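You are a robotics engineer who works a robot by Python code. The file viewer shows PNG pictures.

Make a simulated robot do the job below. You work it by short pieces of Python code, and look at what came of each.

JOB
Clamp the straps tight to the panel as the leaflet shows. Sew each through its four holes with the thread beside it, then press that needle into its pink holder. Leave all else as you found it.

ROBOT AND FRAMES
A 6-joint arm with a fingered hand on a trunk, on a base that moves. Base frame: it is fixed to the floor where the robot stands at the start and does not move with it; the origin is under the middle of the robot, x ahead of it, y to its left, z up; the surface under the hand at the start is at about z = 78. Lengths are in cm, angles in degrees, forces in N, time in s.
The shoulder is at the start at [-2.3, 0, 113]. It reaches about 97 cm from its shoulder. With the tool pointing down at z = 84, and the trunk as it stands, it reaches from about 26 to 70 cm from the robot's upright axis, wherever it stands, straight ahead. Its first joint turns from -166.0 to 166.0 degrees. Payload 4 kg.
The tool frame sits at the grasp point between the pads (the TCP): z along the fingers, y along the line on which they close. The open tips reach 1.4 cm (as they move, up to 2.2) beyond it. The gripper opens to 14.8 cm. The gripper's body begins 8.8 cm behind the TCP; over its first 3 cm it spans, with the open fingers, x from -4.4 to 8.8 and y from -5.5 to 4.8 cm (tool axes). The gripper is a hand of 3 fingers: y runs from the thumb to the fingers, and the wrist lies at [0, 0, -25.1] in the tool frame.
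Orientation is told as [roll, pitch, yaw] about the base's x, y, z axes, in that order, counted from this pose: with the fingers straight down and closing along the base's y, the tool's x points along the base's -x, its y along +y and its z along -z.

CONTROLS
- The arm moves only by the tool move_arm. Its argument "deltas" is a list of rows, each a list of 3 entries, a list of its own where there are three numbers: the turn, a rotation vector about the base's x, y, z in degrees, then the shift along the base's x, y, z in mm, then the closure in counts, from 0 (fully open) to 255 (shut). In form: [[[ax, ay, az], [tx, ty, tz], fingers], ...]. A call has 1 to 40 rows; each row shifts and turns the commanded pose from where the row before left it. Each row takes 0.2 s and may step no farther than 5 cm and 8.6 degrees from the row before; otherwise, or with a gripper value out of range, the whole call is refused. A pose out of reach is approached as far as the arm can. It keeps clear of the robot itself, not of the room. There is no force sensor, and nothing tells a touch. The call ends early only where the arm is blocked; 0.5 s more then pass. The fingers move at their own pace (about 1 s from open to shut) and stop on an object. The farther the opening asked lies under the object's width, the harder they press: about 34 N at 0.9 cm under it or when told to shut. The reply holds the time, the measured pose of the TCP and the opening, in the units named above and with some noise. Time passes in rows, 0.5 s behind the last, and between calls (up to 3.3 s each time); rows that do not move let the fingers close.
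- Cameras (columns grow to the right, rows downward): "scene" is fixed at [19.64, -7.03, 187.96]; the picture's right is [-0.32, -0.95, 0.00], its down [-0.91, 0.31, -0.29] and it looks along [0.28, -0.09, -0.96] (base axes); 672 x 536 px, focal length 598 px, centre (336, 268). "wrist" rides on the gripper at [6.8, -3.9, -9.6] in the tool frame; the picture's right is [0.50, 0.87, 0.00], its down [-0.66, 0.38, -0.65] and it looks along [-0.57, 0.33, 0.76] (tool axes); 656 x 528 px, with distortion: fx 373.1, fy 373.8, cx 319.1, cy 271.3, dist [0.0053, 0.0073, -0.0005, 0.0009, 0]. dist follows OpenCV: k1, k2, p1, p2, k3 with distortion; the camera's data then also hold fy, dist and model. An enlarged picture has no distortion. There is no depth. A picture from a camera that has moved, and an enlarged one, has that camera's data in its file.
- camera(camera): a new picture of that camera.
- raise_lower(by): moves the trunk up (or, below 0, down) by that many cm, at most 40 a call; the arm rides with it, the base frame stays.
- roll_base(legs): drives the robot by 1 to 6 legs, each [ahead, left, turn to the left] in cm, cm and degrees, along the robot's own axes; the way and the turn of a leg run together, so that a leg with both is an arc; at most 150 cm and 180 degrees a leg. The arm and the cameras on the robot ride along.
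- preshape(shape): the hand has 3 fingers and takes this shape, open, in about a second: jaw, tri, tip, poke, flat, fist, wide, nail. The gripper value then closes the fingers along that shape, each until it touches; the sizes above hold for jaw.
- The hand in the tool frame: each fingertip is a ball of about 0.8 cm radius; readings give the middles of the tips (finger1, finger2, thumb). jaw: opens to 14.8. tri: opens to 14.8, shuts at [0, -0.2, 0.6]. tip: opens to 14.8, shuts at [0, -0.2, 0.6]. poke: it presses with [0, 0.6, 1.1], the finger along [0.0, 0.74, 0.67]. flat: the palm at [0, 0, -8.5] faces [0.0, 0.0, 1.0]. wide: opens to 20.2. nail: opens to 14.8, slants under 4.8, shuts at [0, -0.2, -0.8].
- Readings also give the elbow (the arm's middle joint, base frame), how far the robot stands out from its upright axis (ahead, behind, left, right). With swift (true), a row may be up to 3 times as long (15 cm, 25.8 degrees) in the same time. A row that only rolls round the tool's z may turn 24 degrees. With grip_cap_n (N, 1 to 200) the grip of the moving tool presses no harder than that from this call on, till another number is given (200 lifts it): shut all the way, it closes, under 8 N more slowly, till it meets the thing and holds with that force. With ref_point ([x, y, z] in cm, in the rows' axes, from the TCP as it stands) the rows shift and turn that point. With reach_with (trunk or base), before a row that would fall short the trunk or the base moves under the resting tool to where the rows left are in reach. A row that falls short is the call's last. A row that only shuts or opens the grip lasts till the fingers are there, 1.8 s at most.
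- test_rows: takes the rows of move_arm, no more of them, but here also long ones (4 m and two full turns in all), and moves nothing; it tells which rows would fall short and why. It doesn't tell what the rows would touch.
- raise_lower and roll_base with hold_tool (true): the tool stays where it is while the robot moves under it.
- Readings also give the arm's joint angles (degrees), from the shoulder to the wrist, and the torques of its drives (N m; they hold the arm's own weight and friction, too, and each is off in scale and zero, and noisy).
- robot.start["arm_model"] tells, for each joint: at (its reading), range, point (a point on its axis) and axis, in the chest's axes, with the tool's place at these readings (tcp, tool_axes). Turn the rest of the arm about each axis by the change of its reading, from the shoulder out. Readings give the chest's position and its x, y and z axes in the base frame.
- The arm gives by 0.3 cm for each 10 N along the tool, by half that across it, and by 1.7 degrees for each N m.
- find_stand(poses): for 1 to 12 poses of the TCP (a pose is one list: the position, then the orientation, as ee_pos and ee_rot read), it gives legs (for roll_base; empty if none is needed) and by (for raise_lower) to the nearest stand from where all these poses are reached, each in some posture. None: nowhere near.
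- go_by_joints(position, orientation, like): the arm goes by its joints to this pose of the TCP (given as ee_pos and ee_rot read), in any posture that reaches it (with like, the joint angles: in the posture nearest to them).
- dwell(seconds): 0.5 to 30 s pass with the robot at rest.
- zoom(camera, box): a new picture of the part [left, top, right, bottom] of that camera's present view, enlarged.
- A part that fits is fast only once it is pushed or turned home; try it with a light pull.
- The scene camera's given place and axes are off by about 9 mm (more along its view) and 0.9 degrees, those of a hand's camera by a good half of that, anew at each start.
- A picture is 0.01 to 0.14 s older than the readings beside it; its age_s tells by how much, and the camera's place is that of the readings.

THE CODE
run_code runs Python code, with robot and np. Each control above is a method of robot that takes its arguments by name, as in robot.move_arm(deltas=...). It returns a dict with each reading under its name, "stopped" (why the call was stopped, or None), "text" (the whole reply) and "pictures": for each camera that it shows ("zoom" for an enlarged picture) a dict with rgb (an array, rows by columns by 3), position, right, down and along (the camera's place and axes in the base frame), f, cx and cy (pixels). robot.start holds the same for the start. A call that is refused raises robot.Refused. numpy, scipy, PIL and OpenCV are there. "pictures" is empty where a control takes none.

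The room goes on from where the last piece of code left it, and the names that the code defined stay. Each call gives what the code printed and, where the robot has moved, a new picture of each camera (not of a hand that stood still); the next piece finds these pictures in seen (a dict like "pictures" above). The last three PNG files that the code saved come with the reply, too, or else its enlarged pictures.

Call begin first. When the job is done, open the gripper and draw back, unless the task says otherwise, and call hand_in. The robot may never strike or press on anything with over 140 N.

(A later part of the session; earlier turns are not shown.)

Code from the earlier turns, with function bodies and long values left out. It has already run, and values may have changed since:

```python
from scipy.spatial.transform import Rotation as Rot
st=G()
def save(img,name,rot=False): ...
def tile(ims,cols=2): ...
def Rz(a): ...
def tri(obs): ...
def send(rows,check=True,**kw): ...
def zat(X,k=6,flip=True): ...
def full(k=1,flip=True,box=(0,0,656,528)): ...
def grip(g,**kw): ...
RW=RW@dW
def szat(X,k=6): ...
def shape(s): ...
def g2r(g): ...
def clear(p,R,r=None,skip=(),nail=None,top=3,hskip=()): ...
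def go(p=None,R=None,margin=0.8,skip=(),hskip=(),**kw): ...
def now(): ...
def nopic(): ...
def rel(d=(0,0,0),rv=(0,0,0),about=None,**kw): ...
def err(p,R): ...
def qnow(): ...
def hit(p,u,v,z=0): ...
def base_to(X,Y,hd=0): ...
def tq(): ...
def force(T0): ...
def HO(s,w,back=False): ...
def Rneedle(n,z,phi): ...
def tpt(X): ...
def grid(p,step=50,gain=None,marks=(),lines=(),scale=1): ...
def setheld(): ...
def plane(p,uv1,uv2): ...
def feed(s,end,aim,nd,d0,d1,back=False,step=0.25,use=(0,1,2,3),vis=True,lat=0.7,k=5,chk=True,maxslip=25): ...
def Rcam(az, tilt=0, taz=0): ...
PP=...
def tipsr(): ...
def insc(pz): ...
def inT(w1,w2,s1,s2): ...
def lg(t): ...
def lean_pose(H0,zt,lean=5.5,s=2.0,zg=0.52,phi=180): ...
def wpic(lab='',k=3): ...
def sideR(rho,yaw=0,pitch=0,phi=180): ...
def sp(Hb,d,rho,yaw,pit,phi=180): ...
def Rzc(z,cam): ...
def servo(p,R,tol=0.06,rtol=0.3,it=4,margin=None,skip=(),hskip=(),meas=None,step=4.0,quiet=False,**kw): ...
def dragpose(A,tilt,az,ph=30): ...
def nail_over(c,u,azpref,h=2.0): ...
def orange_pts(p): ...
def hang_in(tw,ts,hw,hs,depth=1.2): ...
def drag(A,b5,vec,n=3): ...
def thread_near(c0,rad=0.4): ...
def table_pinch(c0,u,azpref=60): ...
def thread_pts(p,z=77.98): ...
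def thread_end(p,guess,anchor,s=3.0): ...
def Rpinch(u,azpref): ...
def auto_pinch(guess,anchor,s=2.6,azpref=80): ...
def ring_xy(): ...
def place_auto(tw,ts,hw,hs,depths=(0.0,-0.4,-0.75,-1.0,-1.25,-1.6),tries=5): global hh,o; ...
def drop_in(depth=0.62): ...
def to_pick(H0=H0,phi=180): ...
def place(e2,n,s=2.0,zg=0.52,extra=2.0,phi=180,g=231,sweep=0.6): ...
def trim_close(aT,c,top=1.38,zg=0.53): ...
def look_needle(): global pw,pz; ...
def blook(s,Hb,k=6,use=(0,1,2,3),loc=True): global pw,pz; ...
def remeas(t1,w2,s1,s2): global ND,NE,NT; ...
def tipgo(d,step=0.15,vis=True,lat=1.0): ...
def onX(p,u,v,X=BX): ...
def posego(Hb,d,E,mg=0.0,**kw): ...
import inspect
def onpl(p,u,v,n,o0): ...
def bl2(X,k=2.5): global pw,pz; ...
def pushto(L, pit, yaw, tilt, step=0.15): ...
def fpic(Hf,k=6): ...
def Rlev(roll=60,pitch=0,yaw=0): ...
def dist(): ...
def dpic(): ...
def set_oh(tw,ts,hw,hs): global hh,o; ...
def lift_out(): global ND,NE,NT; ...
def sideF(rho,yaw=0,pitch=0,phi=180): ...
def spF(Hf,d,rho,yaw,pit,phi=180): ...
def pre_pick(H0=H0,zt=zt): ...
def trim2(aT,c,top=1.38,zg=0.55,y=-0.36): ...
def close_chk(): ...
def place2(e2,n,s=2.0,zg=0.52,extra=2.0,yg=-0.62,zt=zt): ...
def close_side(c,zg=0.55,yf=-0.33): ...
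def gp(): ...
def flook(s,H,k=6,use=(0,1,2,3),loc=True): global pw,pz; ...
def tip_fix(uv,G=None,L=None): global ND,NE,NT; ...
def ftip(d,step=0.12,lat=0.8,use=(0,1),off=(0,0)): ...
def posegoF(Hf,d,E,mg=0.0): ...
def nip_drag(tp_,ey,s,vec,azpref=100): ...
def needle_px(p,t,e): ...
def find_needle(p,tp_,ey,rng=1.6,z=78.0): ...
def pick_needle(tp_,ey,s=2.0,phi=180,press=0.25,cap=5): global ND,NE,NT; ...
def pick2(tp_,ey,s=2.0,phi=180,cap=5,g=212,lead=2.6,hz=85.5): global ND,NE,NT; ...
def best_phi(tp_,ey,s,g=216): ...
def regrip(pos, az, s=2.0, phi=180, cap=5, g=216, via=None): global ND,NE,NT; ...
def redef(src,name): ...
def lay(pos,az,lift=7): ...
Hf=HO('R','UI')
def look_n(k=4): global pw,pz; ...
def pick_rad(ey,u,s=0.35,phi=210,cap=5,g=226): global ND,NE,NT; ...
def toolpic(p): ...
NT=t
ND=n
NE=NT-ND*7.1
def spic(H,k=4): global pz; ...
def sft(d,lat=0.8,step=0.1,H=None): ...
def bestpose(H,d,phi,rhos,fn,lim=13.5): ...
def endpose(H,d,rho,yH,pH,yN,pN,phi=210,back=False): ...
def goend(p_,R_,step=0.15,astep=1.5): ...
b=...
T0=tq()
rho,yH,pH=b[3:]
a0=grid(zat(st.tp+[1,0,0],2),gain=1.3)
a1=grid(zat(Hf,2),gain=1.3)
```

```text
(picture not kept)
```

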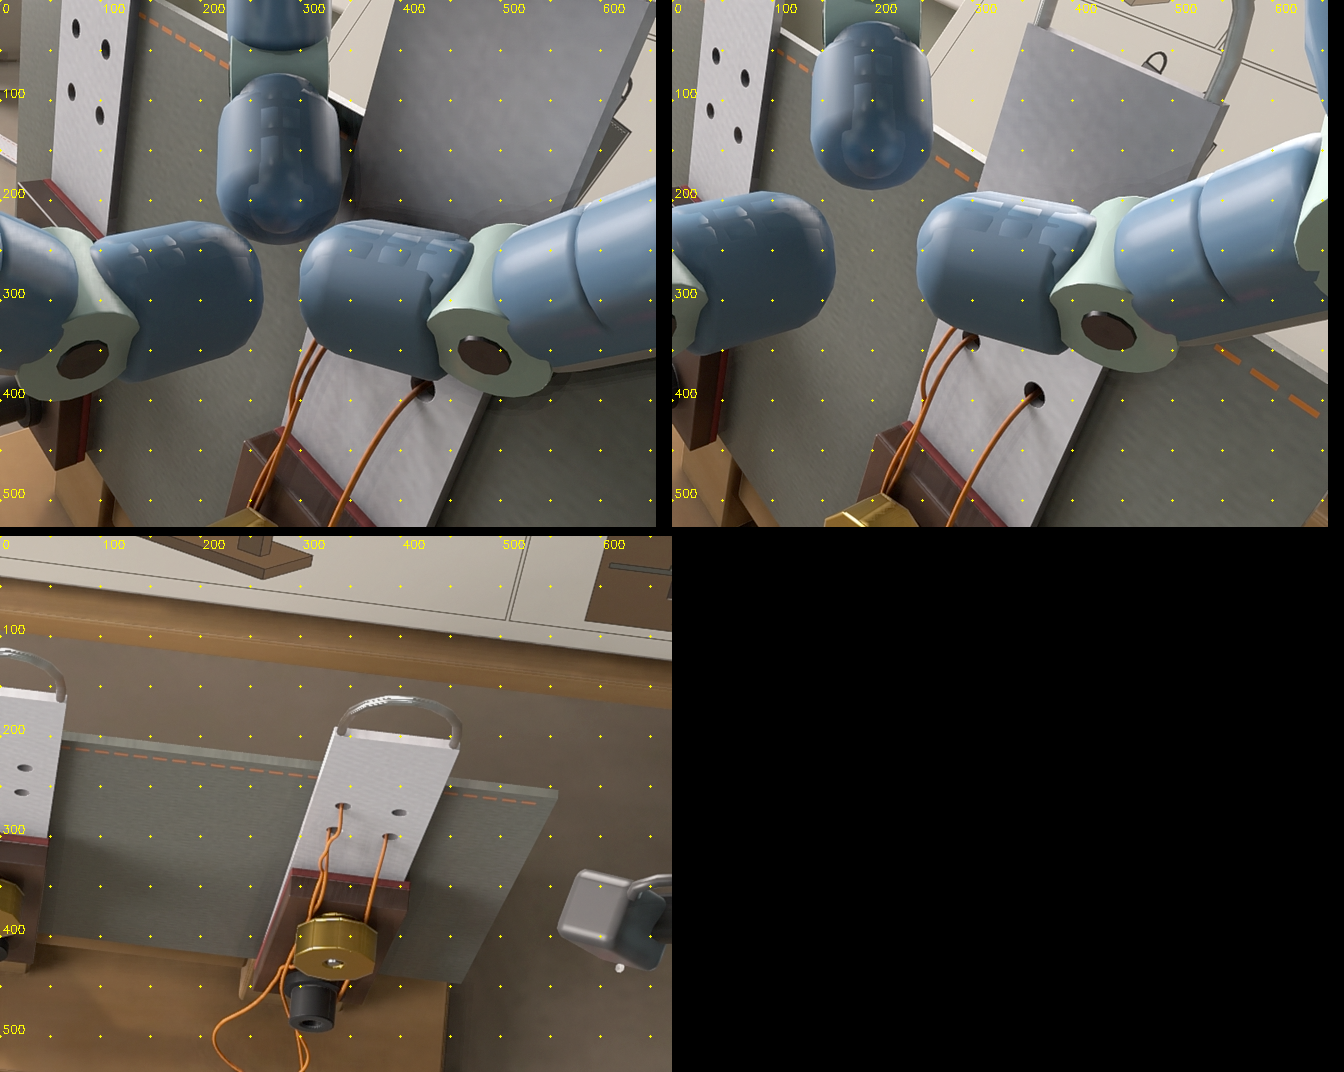

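```python
go([52,-20,110],Rcam(60,0,0),quiet=True); base_to(14.5,-10.7); shape('jaw'); grip(222,grip_cap_n=5); now()
go([66,-12,111],Rcam(60,8,0),quiet=True); go([69.3,-10.5,104],Rcam(60,12,0),quiet=True,margin=0.2,step=1.5); now(); Hb=HO('R','UI',back=True); v1=zat(Hb+[1,0,-4],2.5)
go([69.3,-8.5,101],Rcam(40,14,0),quiet=True,margin=0.1,step=1.5); now(); v2=zat(Hb+[1,0,-4],2.2); nopic(); save(tile([grid(v1,gain=1.5),grid(v2,gain=1.5)]),'a.png')
```

```text
base [ 14.63 -10.98   0.  ] 2.0799999999999983 None
at 7931 s; pictures: scene, wrist, z.png, a.png
```

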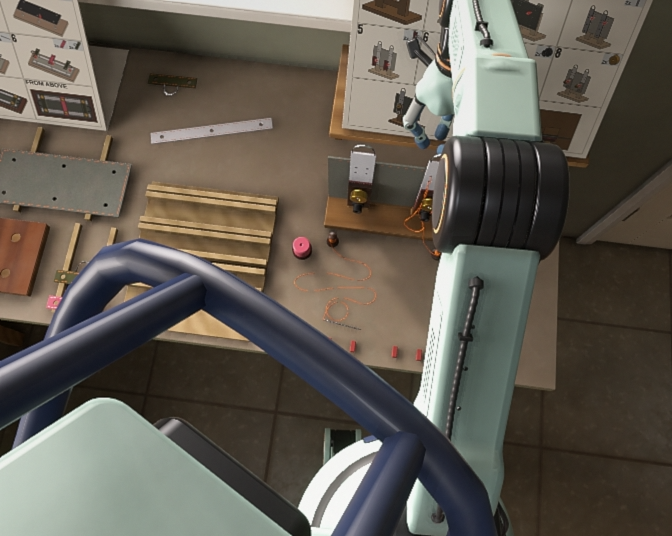

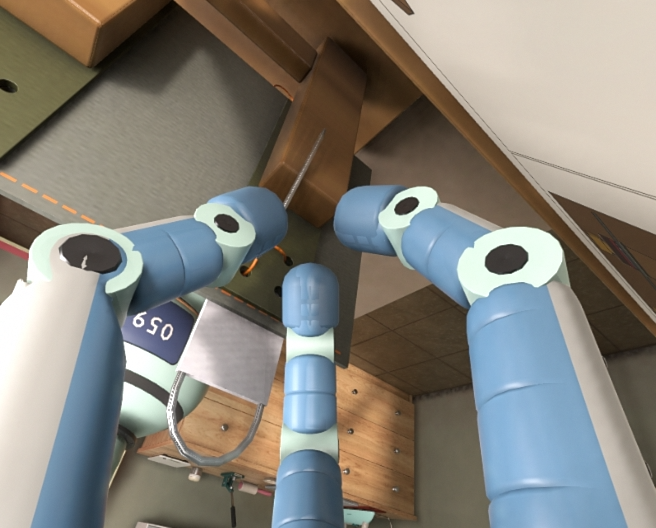

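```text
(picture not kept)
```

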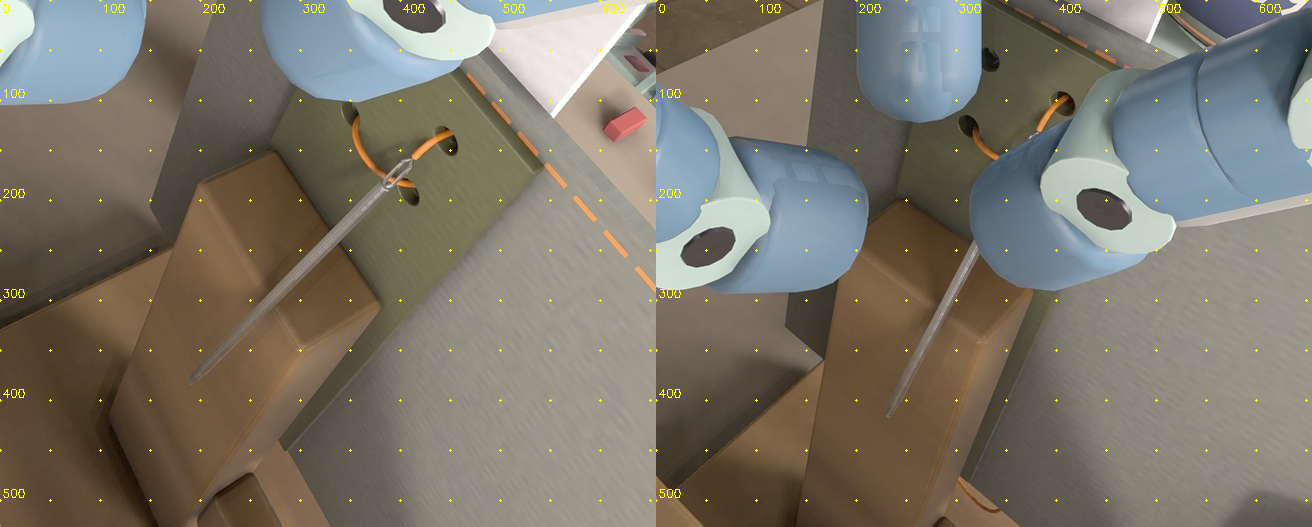

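```python
t,e=tri([(v1,190,381),(v2,233,417)]); n=np.cross(plane(v1,(190,381),(388,183)),plane(v2,(233,417),(320,246))); n/=np.linalg.norm(n); n*=np.sign(-n[2]); print(t.round(2),e,n.round(3),(t-n*7.1).round(2))
c=t+n*(95.65-t[2])/n[2]; Rp=Rcam(60,19,0); p_=c-Rp@PP; print(c.round(2),clear(p_,Rp,r=1.45),clear(p_,Rp,r=0.85))
grip(231); go(p_+[1.5,0,3],Rp,quiet=True,margin=0.1,step=1); servo(p_+[0.6,0,1.2],Rp,it=2,step=0.4); servo(p_,Rp,it=1,step=0.2); pw=zat(c,3); nopic(); save(grid(pw,gain=1.5,marks=[c,t,tpt(PP)]),'a.png')
```

```text
[67.89 -8.44 92.04] [0.023, 0.023] [-0.157 -0.155 -0.975] [69.   -7.34 98.97]
[68.47 -7.87 95.65] [(0.4, 'leaflet', 'cam'), (0.9, 'postR', 'f2tip'), (2.26, 'riser', 'f1tip')] [(0.4, 'leaflet', 'cam'), (1.08, 'postR', 'f2tip'), (2.77, 'riser', 'f1tip')]
servo 2 at [69.62 -7.78 97.21] err [ 0.03 -0.09  0.08] [ 0.11  0.01 -0.04] w 1.34
servo 1 at [69.06 -7.82 96.1 ] err [-0.01 -0.05 -0.02] [ 0.13  0.   -0.1 ] w 1.34
at 7944 s; pictures: scene, wrist, z.png, a.png
```

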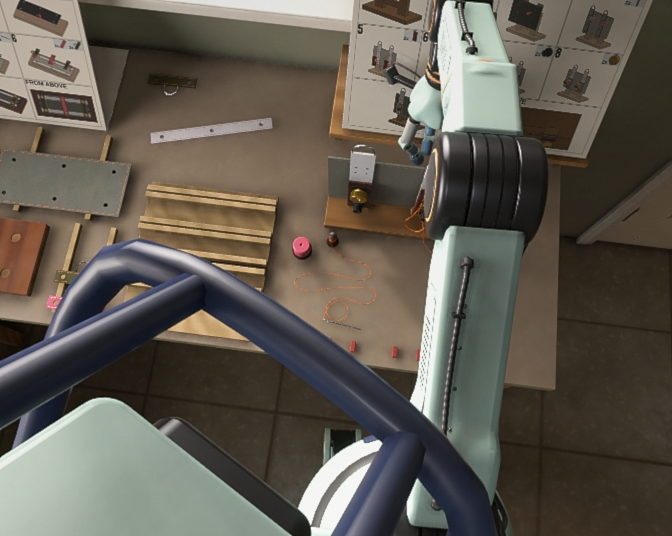

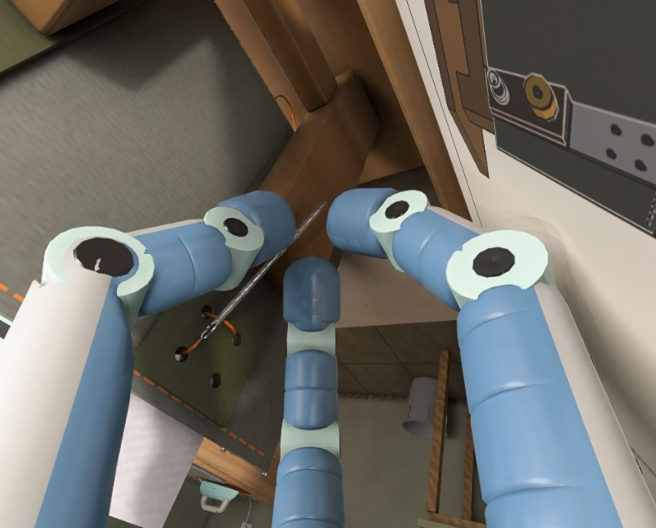

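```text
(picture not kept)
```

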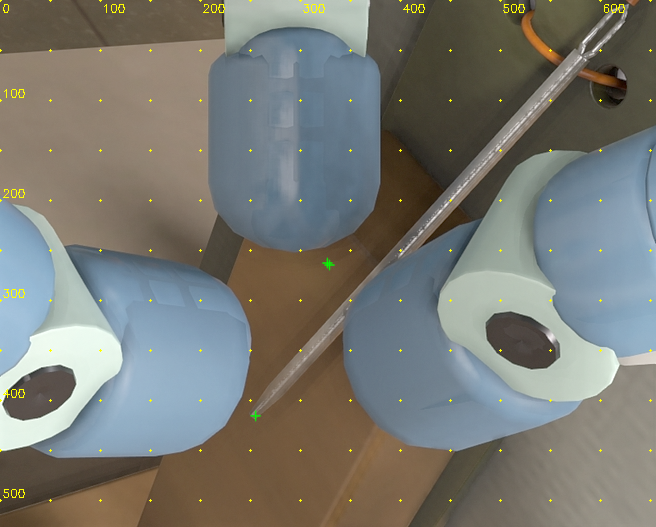

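```python
ey,e=tri([(v1,388,183),(pw,583,53)]); n=(t-ey)/np.linalg.norm(t-ey); print(ey.round(2),e,n.round(3),np.linalg.norm(t-ey))
c=t+n*(95.7-t[2])/n[2]; p_=c-Rp@PP; print(c.round(2),clear(p_,Rp,r=1.45),clear(p_,Rp,r=0.85))
assert clear(p_,Rp,r=1.45)[0][0]>-0.05
rel(np.r_[0,p_[1]-st.tp[1],0.5],step=0.3); servo(p_+[0.5,0,0.3],Rp,it=1,step=0.3); servo(p_,Rp,it=1,step=0.15); pw=zat(c,3); nopic(); save(grid(pw,gain=1.5,marks=[c,t,tpt(PP)]),'a.png')
```

```text
[64.9  -8.53 97.73] [0.017, 0.017] [ 0.466  0.015 -0.885] 6.4264668696479506
[65.97 -8.5  95.7 ] [(0.1, 'GR', 'f2tip'), (0.29, 'postR', 'f2tip'), (0.4, 'PJ', 'f2tip')] [(-0.02, 'postR', 'f1tip'), (0.38, 'GR', 'f2tip'), (0.68, 'PJ', 'f2tip')]
servo 1 at [67.22 -8.68 96.37] err [-0.18  0.18  0.07] [ 0.08  0.05 -0.05] w 1.34
servo 1 at [66.44 -8.52 96.2 ] err [ 0.1   0.02 -0.06] [ 0.03 -0.01 -0.01] w 1.38
at 7954 s; pictures: scene, wrist, z.png, a.png
```

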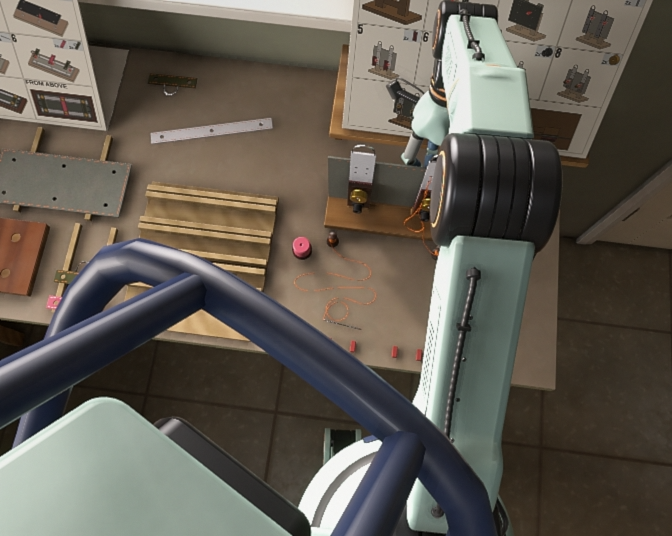

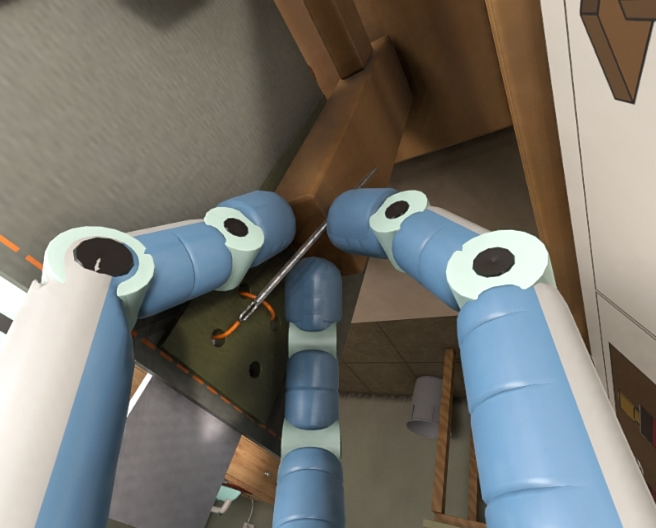

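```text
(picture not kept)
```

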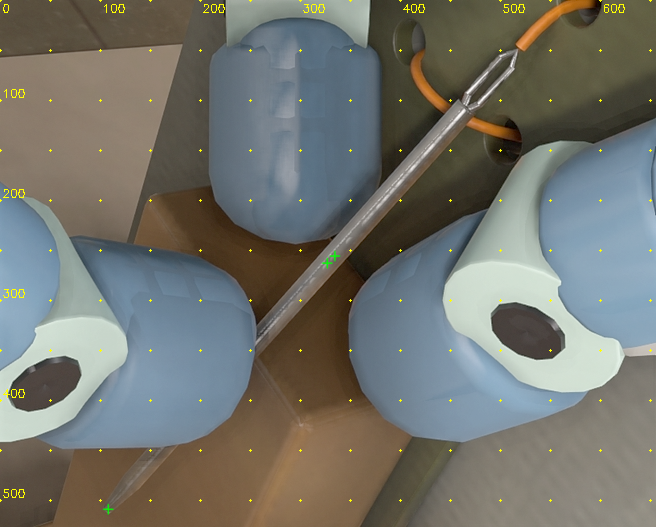

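```python
rel([0.05,0,0.1],step=0.1); grip(255,grip_cap_n=3); now(); print(tipsr()); ims=[grid(zat(st.tp,1.8),gain=1.5)]
rel([1.8,0,0.9],step=0.3); now(); print(tipsr()); ims.append(grid(zat(st.tp,1.8),gain=1.5))
rel([1.2,-3.5,1.0],[0,-5,0],step=0.4); now(); print(tipsr(),clear(st.tp,st.tR,top=1)); ims.append(grid(zat(st.tp,1.3),gain=1.5)); ims.append(grid(szat(Hf+[0,0,-4],5),gain=1.3)); nopic(); save(tile(ims,2),'a.png')
```

```text
([0.98, 0.68, 0.68], [0.55, 0.57, 0.48])
([0.68, 0.75, 0.67], [0.58, 0.56, 0.6])
([0.68, 0.75, 0.67], [0.58, 0.56, 0.6]) [(1.49, 'leaflet', 'f11')]
at 7966 s; pictures: scene, wrist, z.png, a.png
```

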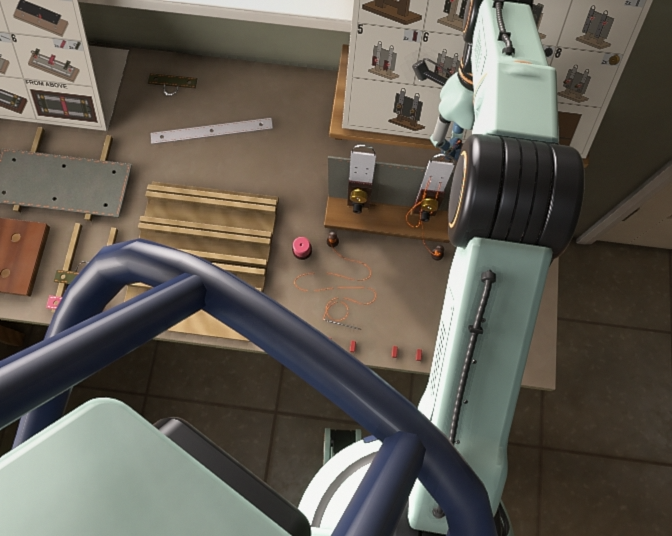

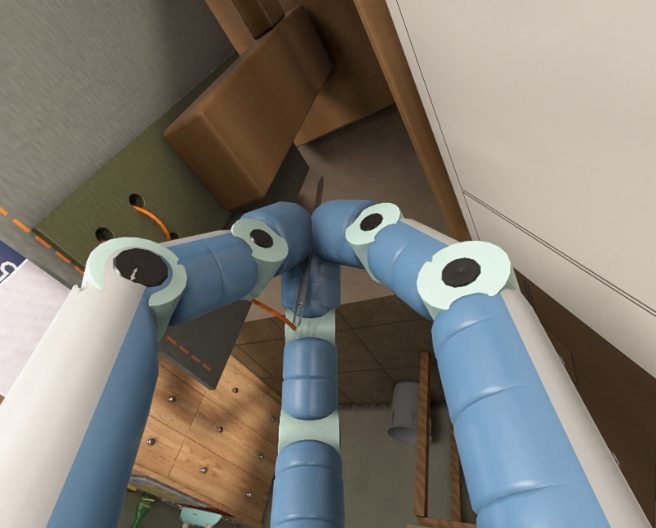

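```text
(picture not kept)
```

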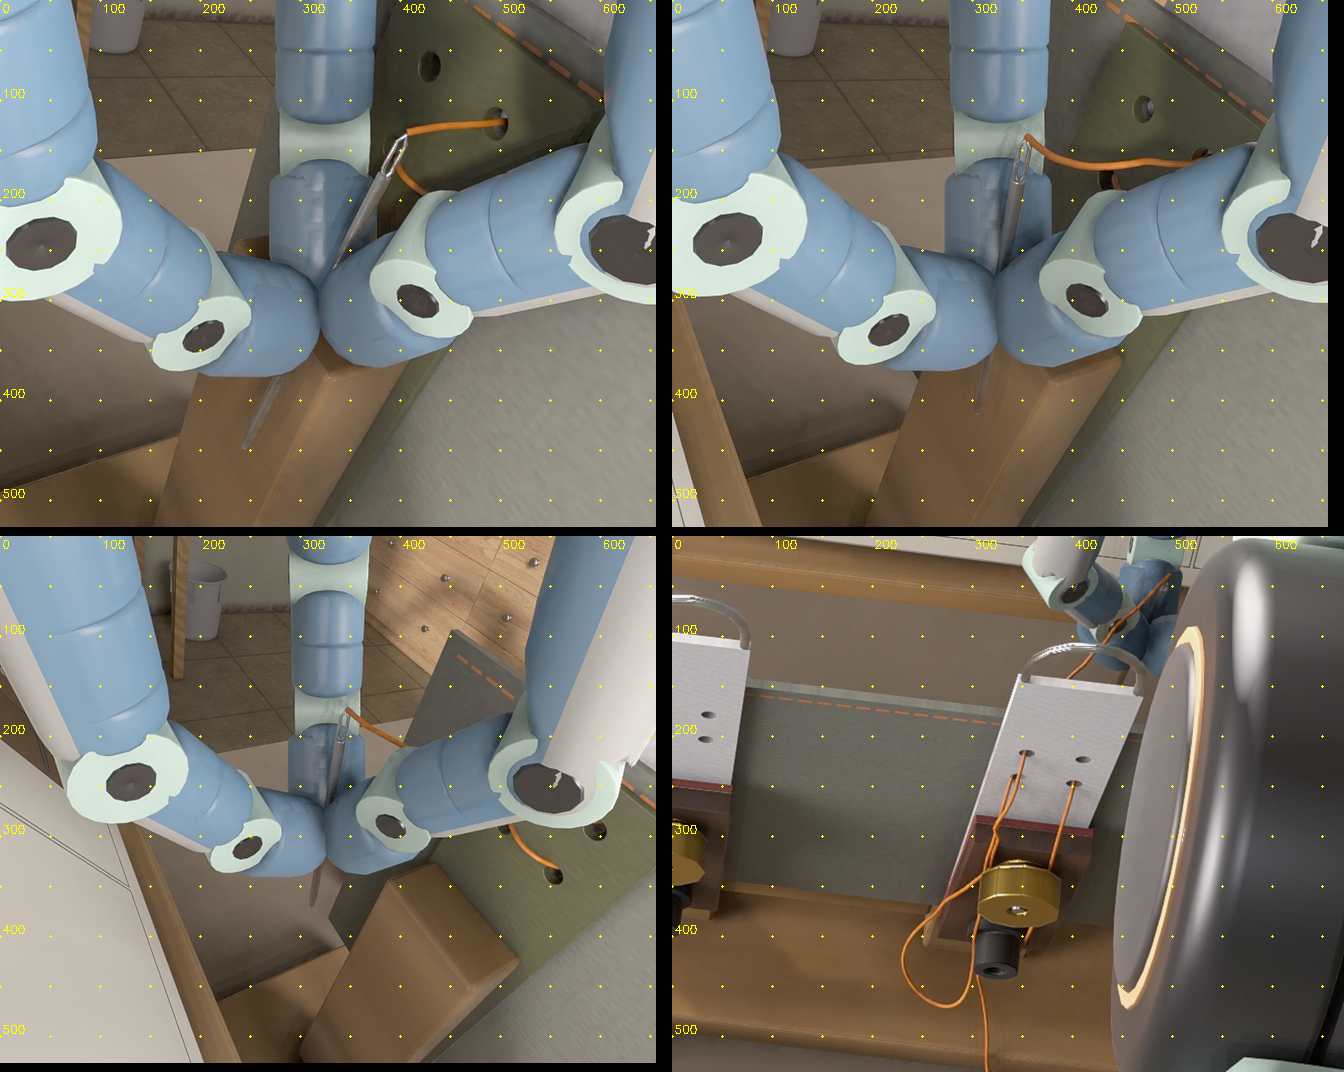

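```python
def dp(H=None,k=5):
    H=Hb if H is None else H; now(); print('drawn %.1f'%np.linalg.norm(st.tp-st.tR[:,2]*3-H),tipsr()); s_=grid(szat(np.array([61,H[1]-1,93]),k),gain=1.25)[:,170:500]; w_=grid(zat(st.tp,2.5),gain=1.4)[:,160:490]; return np.vstack([s_,w_[100:430]])
ims=[]
for P in ([68,-19,99],[67,-26,99],[66.5,-32,99],[66,-37,99]):
    go(P,Rcam(60,5,0),quiet=True,step=0.7,margin=0.5); ims.append(dp())
nopic(); save(tile(ims,4),'a.png')
```

```text
drawn 11.6 ([0.7, 0.63, 0.77], [0.5, 0.54, 0.64])
drawn 18.1 ([0.7, 0.63, 0.77], [0.5, 0.54, 0.64])
drawn 23.9 ([0.7, 0.63, 0.77], [0.5, 0.54, 0.64])
drawn 29.0 ([0.7, 0.63, 0.77], [0.5, 0.54, 0.64])
at 7983 s; pictures: scene, wrist, z.png, a.png
```

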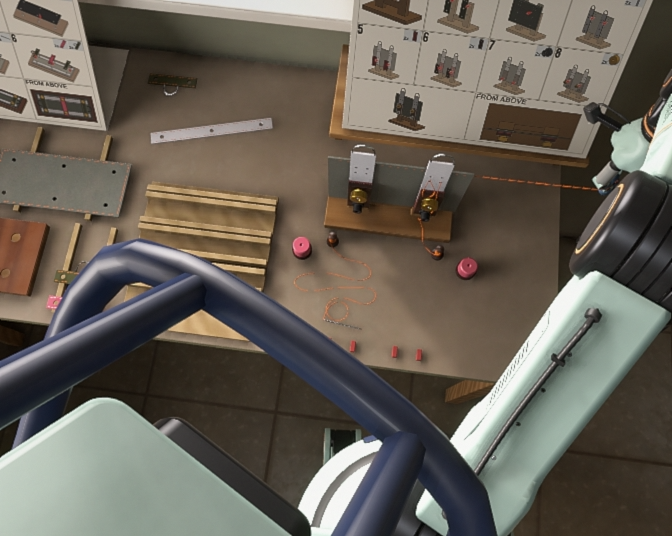

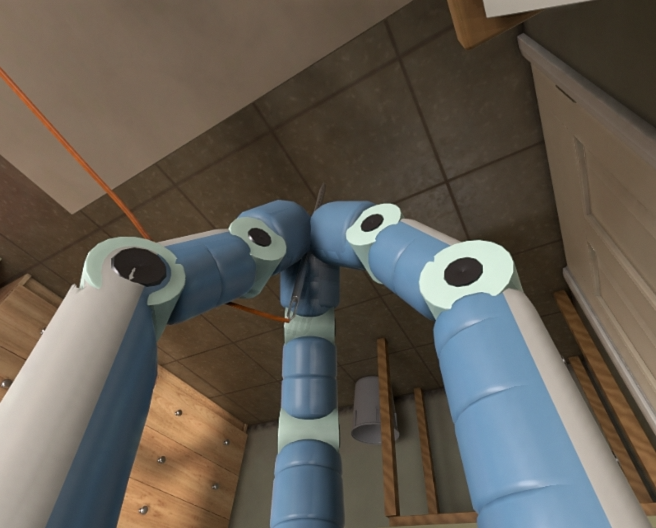

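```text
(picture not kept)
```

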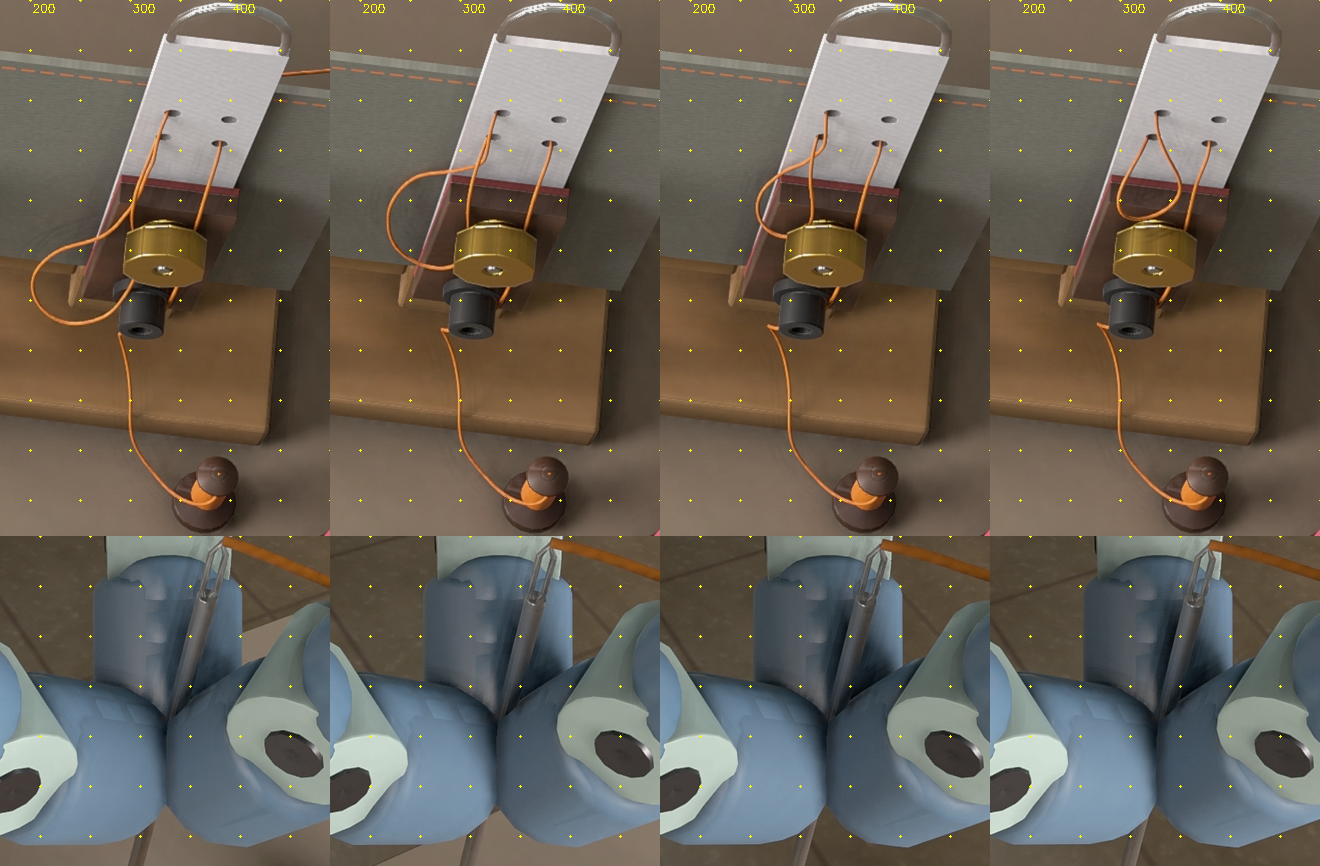

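```python
ims=[]
for P in ([65.5,-39,106],[65,-40,110],[65,-40.5,112.5],[65,-41,114.5]):
    go(P,Rcam(60,3,0),quiet=True,step=0.6,margin=0.5); ims.append(dp())
nopic(); save(tile(ims,4),'a.png')
```

```text
drawn 32.1 ([0.7, 0.63, 0.77], [0.5, 0.54, 0.64])
drawn 34.4 ([0.7, 0.63, 0.77], [0.5, 0.54, 0.64])
drawn 35.9 ([0.7, 0.63, 0.77], [0.5, 0.54, 0.64])
drawn 37.2 ([0.7, 0.63, 0.77], [0.5, 0.54, 0.64])
at 7998 s; pictures: scene, wrist, z.png, a.png
```

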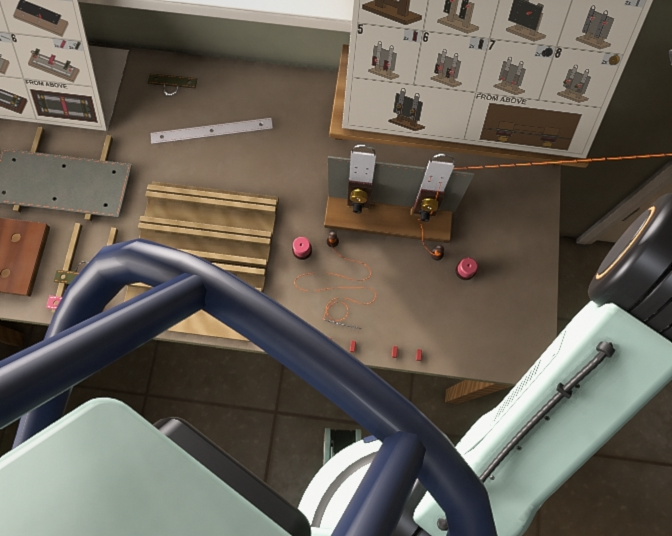

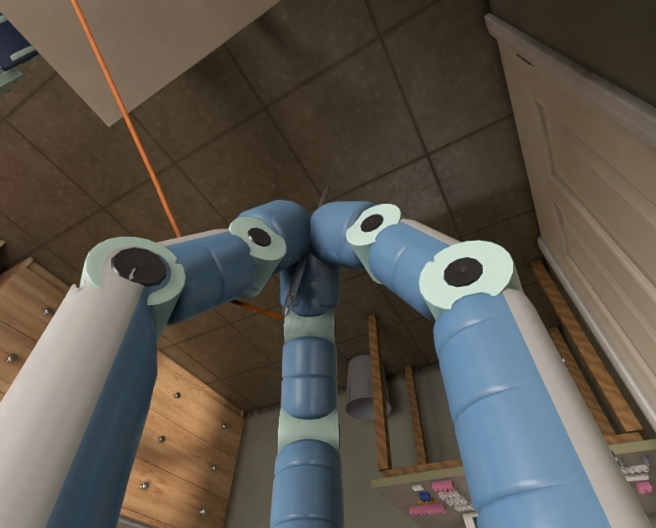

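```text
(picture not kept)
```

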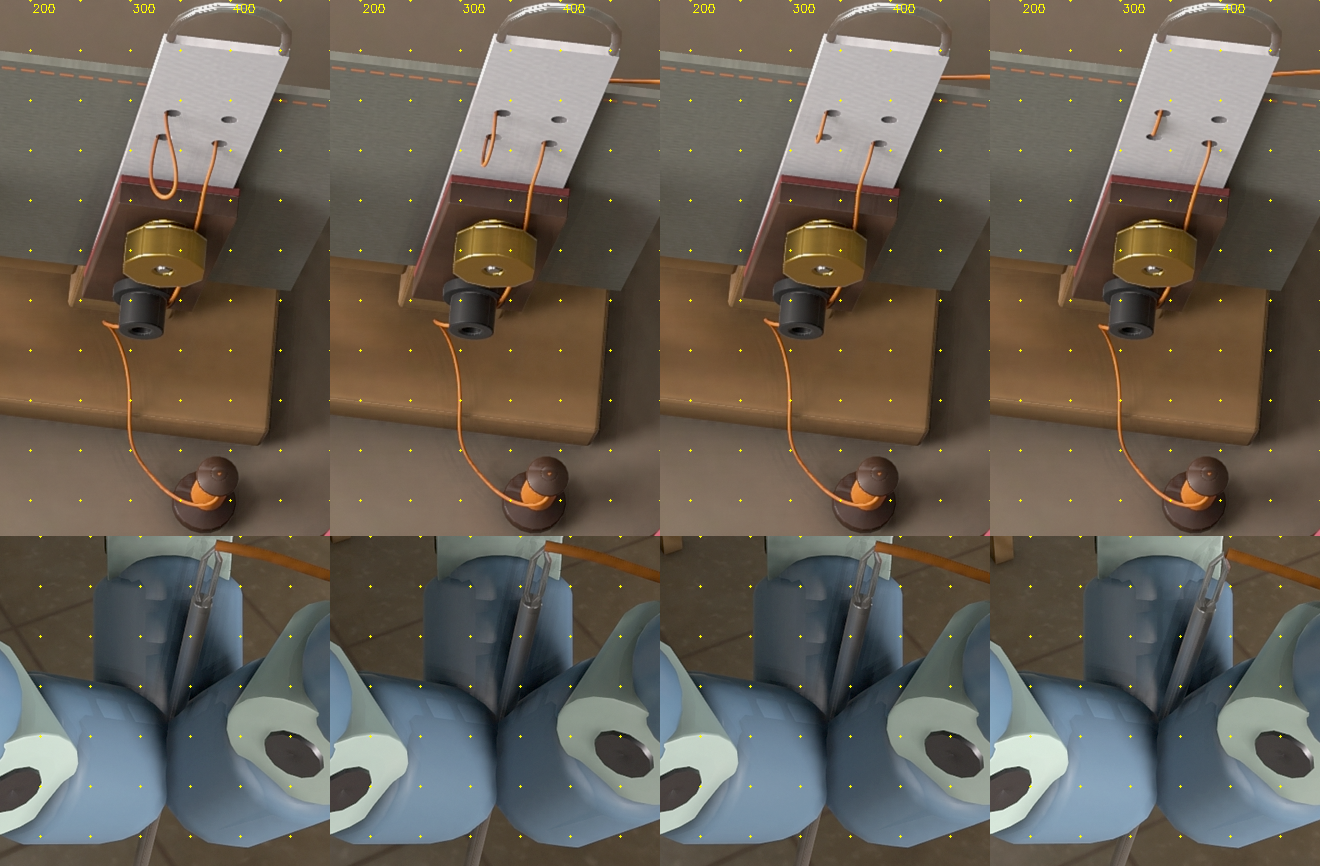

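```python
go([63,-31,100],Rcam(100,0,0),quiet=True,step=1.2,astep=5); Rq=Rcam(185,18,65); tipT=np.array([0.3,0.0,4.3]); P=np.array([57.0,-30.0,78.25])-Rq@tipT
go(P+[0,0,6],Rq,quiet=True,step=1.2,astep=5); go(P,Rq,quiet=True,step=0.7,margin=0.3); now(); a0=grid(full(),gain=1.3); grip(195,grip_cap_n=5); robot.dwell(seconds=0.8); now(); a1=grid(full(),gain=1.3)
rel([0,0,4.5],step=1); go([58,-27.5,87],Rcam(150),quiet=True); shape('nail'); grip(195,grip_cap_n=5); now(); p=full(); nopic(); save(tile([a0,a1,grid(p,gain=1.3)],2),'a.png')
```

```text
at 8023 s; pictures: scene, wrist, z.png, a.png
```

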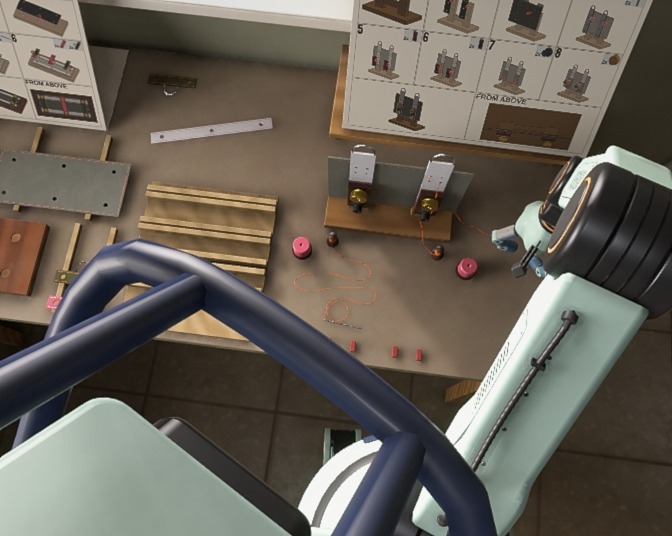

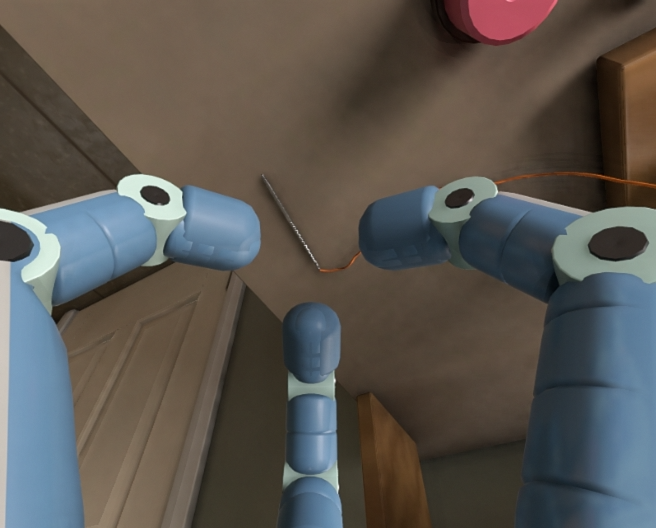

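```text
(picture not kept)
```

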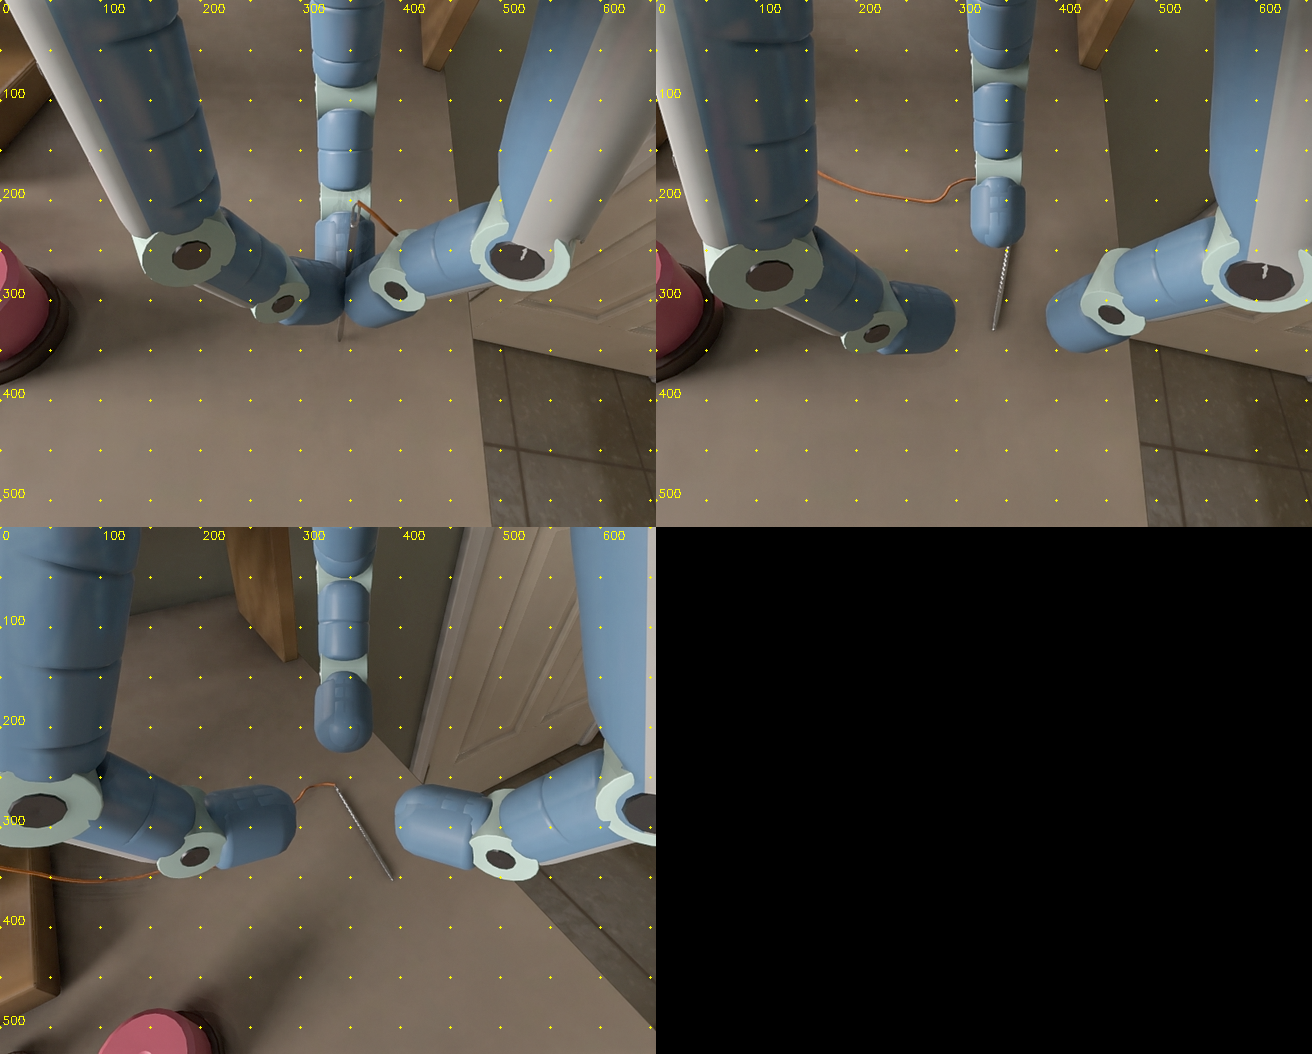

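```python
def pick3(tp_,ey,s=0.35,phi=206,cap=5,g=224,lead=4.5):
    global NT,ND,NE
    now(); tp_,ey=find_needle(full(),tp_,ey,rng=1.2); t1=st.last['t']; e1=ey.copy(); robot.dwell(seconds=1.2); now(); p=full(); tp_,ey=find_needle(p,tp_,ey,rng=0.6); u=(tp_-ey)/7.1; v=(ey-e1)/(st.last['t']-t1); v-=u*(v@u); print('v',v.round(3))
    if np.linalg.norm(v)<0.025: v*=0
    c=ey+u*s+v*lead; R_=Rneedle(u,[0,0,-1],phi); tgt=np.r_[c[:2],78.0]; cl=clear(tgt,R_,r=g2r(g),skip=('table',)); print(cl[0]); assert cl[0][0]>0.0,cl
    st.g=g; go(tgt+[0,0,2.0],R_,quiet=True,margin=0.0,step=3,astep=8,grip_cap_n=cap); now(); d,rv_=err(tgt+[0,0,0.6],R_); rel(d,rv_,step=0.7); now(); a0=grid(zat(c,3),gain=1.3,marks=[c-u*s,c+u*1.5]); d=tgt-st.tp
    Z=[0,0,0]; send([[Z,list(RW@np.array([d[0]*0.7,d[1]*0.7,d[2]-0.27])*10/3),g]]*3+[[Z,Z,g],[Z,Z,255]],check=False); now(); print((st.tp-tgt).round(2))
    robot.dwell(seconds=0.5); rel([0,0,1.6],step=0.4); rel([0,0,3],step=0.8); now(); print(tipsr())
    ND=Rz(phi)@np.array([1.,0,0]); NT=ND*7.1+[0,0,-0.2]; NE=NT-ND*7.1; setheld(); return [grid(p,gain=1.3,marks=[tp_,ey]),a0,grid(zat(tpt(NT-ND*3),1.6),gain=1.3,marks=[tpt(NT),tpt(NE)])]
ey=hit(p,336,260,78.0); tp_=hit(p,393,353,78.0); print(ey.round(1),tp_.round(1))
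ims=pick3(tp_,ey); nopic(); save(tile(ims,2),'a.png'); print(qnow().round(0))
```

```text
[ 64.7 -31.2  78. ] [ 57.8 -30.7  78. ]
needle tip [ 57.85 -31.03  78.  ] eye [ 64.92 -31.68  78.  ] score 21.0
needle tip [ 57.98 -31.14  78.  ] eye [ 65.05 -31.79  78.  ] score 22.2
v [-0.004 -0.045  0.   ]
(-0.73, 'leaflet', 'cam')
Traceback (most recent call last):
  File "code626", line 11, in <module>
    ims=pick3(tp_,ey); nopic(); save(tile(ims,2),'a.png'); print(qnow().round(0))
  File "code626", line 5, in pick3
    c=ey+u*s+v*lead; R_=Rneedle(u,[0,0,-1],phi); tgt=np.r_[c[:2],78.0]; cl=clear(tgt,R_,r=g2r(g),skip=('table',)); print(cl[0]); assert cl[0][0]>0.0,cl
                                                                                                                                        ^^^^^^^^^^^^
AssertionError: [(-0.73, 'leaflet', 'cam'), (0.23, 'riser', 'cam'), (1.34, 'legR', 'f11')]
at 8030 s; pictures: scene, wrist, 11267_zoom.png, 11271_zoom.png
```

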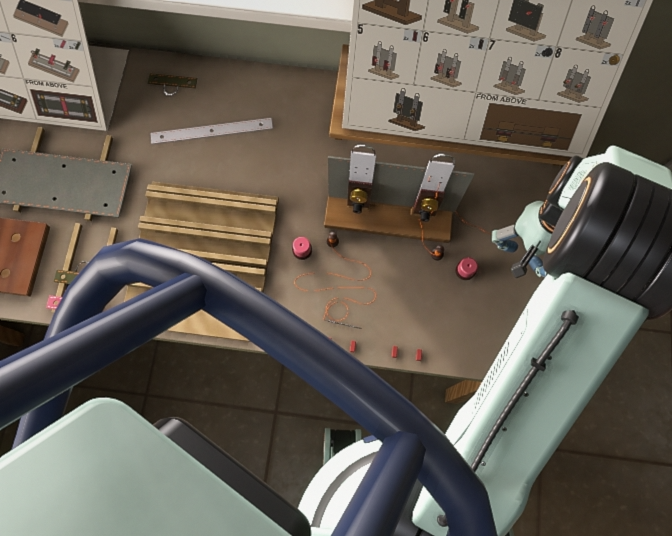

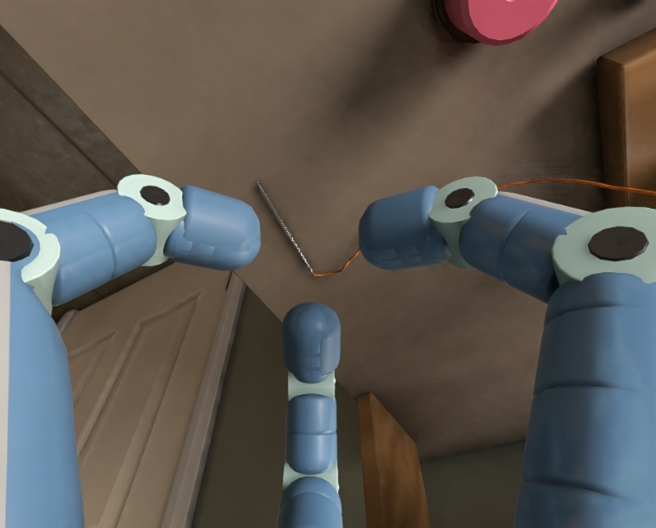

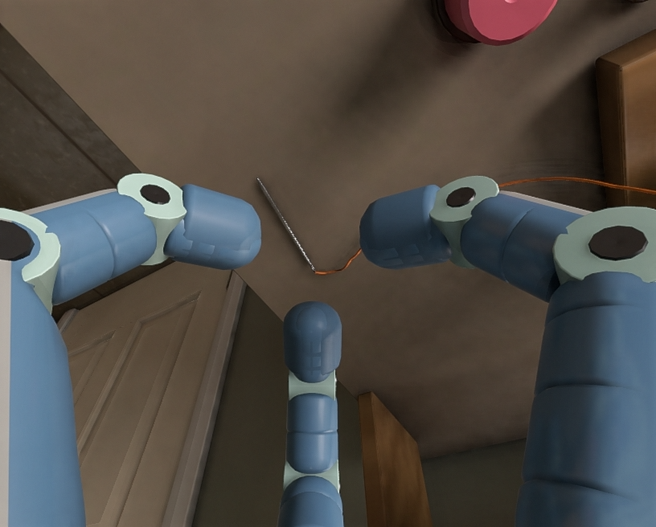

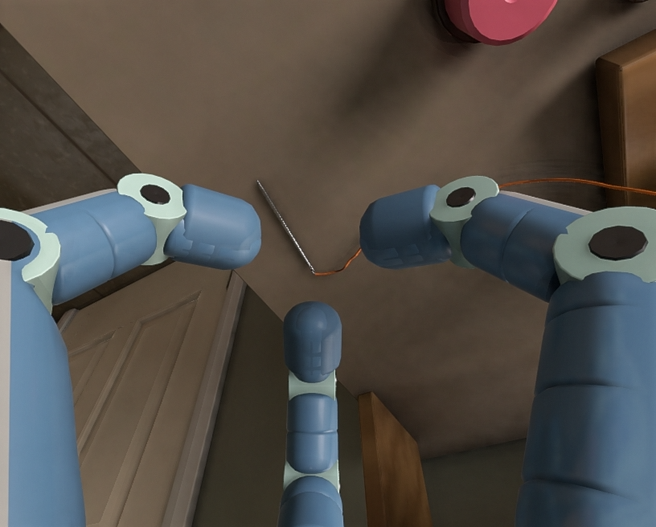

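```python
redef(inspect.getsource(clear).replace("(X[:,2]<88)","(X[:,2]<92)"),'clear_v2')
ims=pick3(np.array([58,-31.3,78]),np.array([65.05,-31.95,78]),s=0.45); nopic(); save(tile(ims,2),'a.png'); print(qnow().round(0))
```

```text
needle tip [ 57.98 -31.16  78.  ] eye [ 65.05 -31.81  78.  ] score 21.9
needle tip [ 57.96 -31.18  78.  ] eye [ 65.03 -31.83  78.  ] score 22.0
v [-0.001 -0.009  0.   ]
(0.33, 'riser', 'cam')
[-0.04  0.16  0.19]
([0.71, 0.86, 0.63], [-0.73, -0.6, -0.61])
[24. 50. 90.  4. 34. 44.]
at 8048 s; pictures: scene, wrist, z.png, a.png
```

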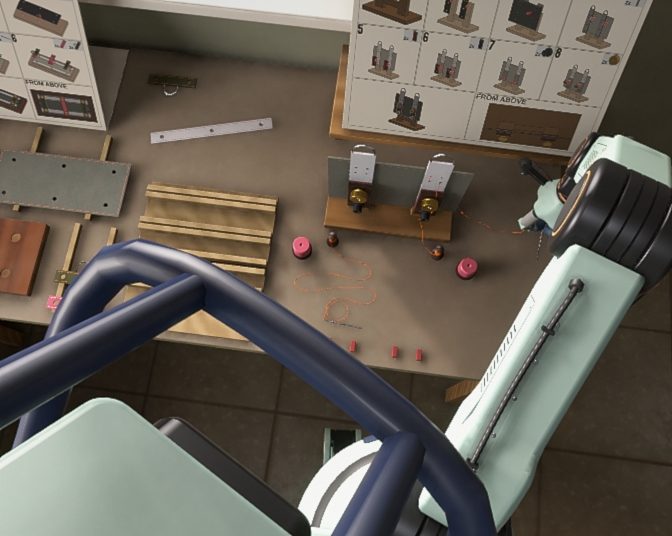

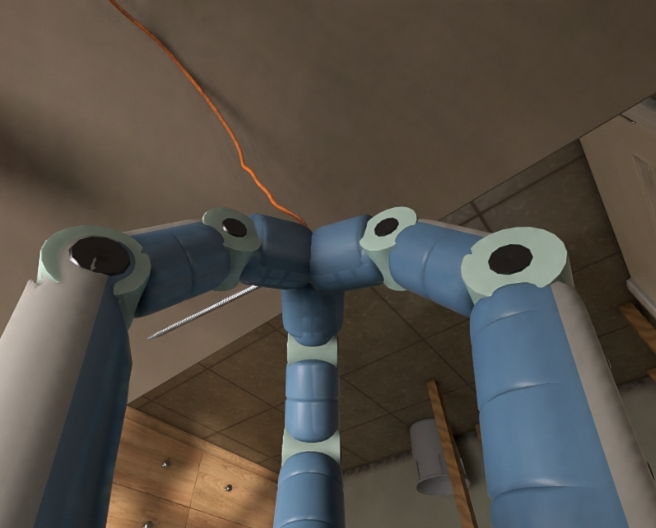

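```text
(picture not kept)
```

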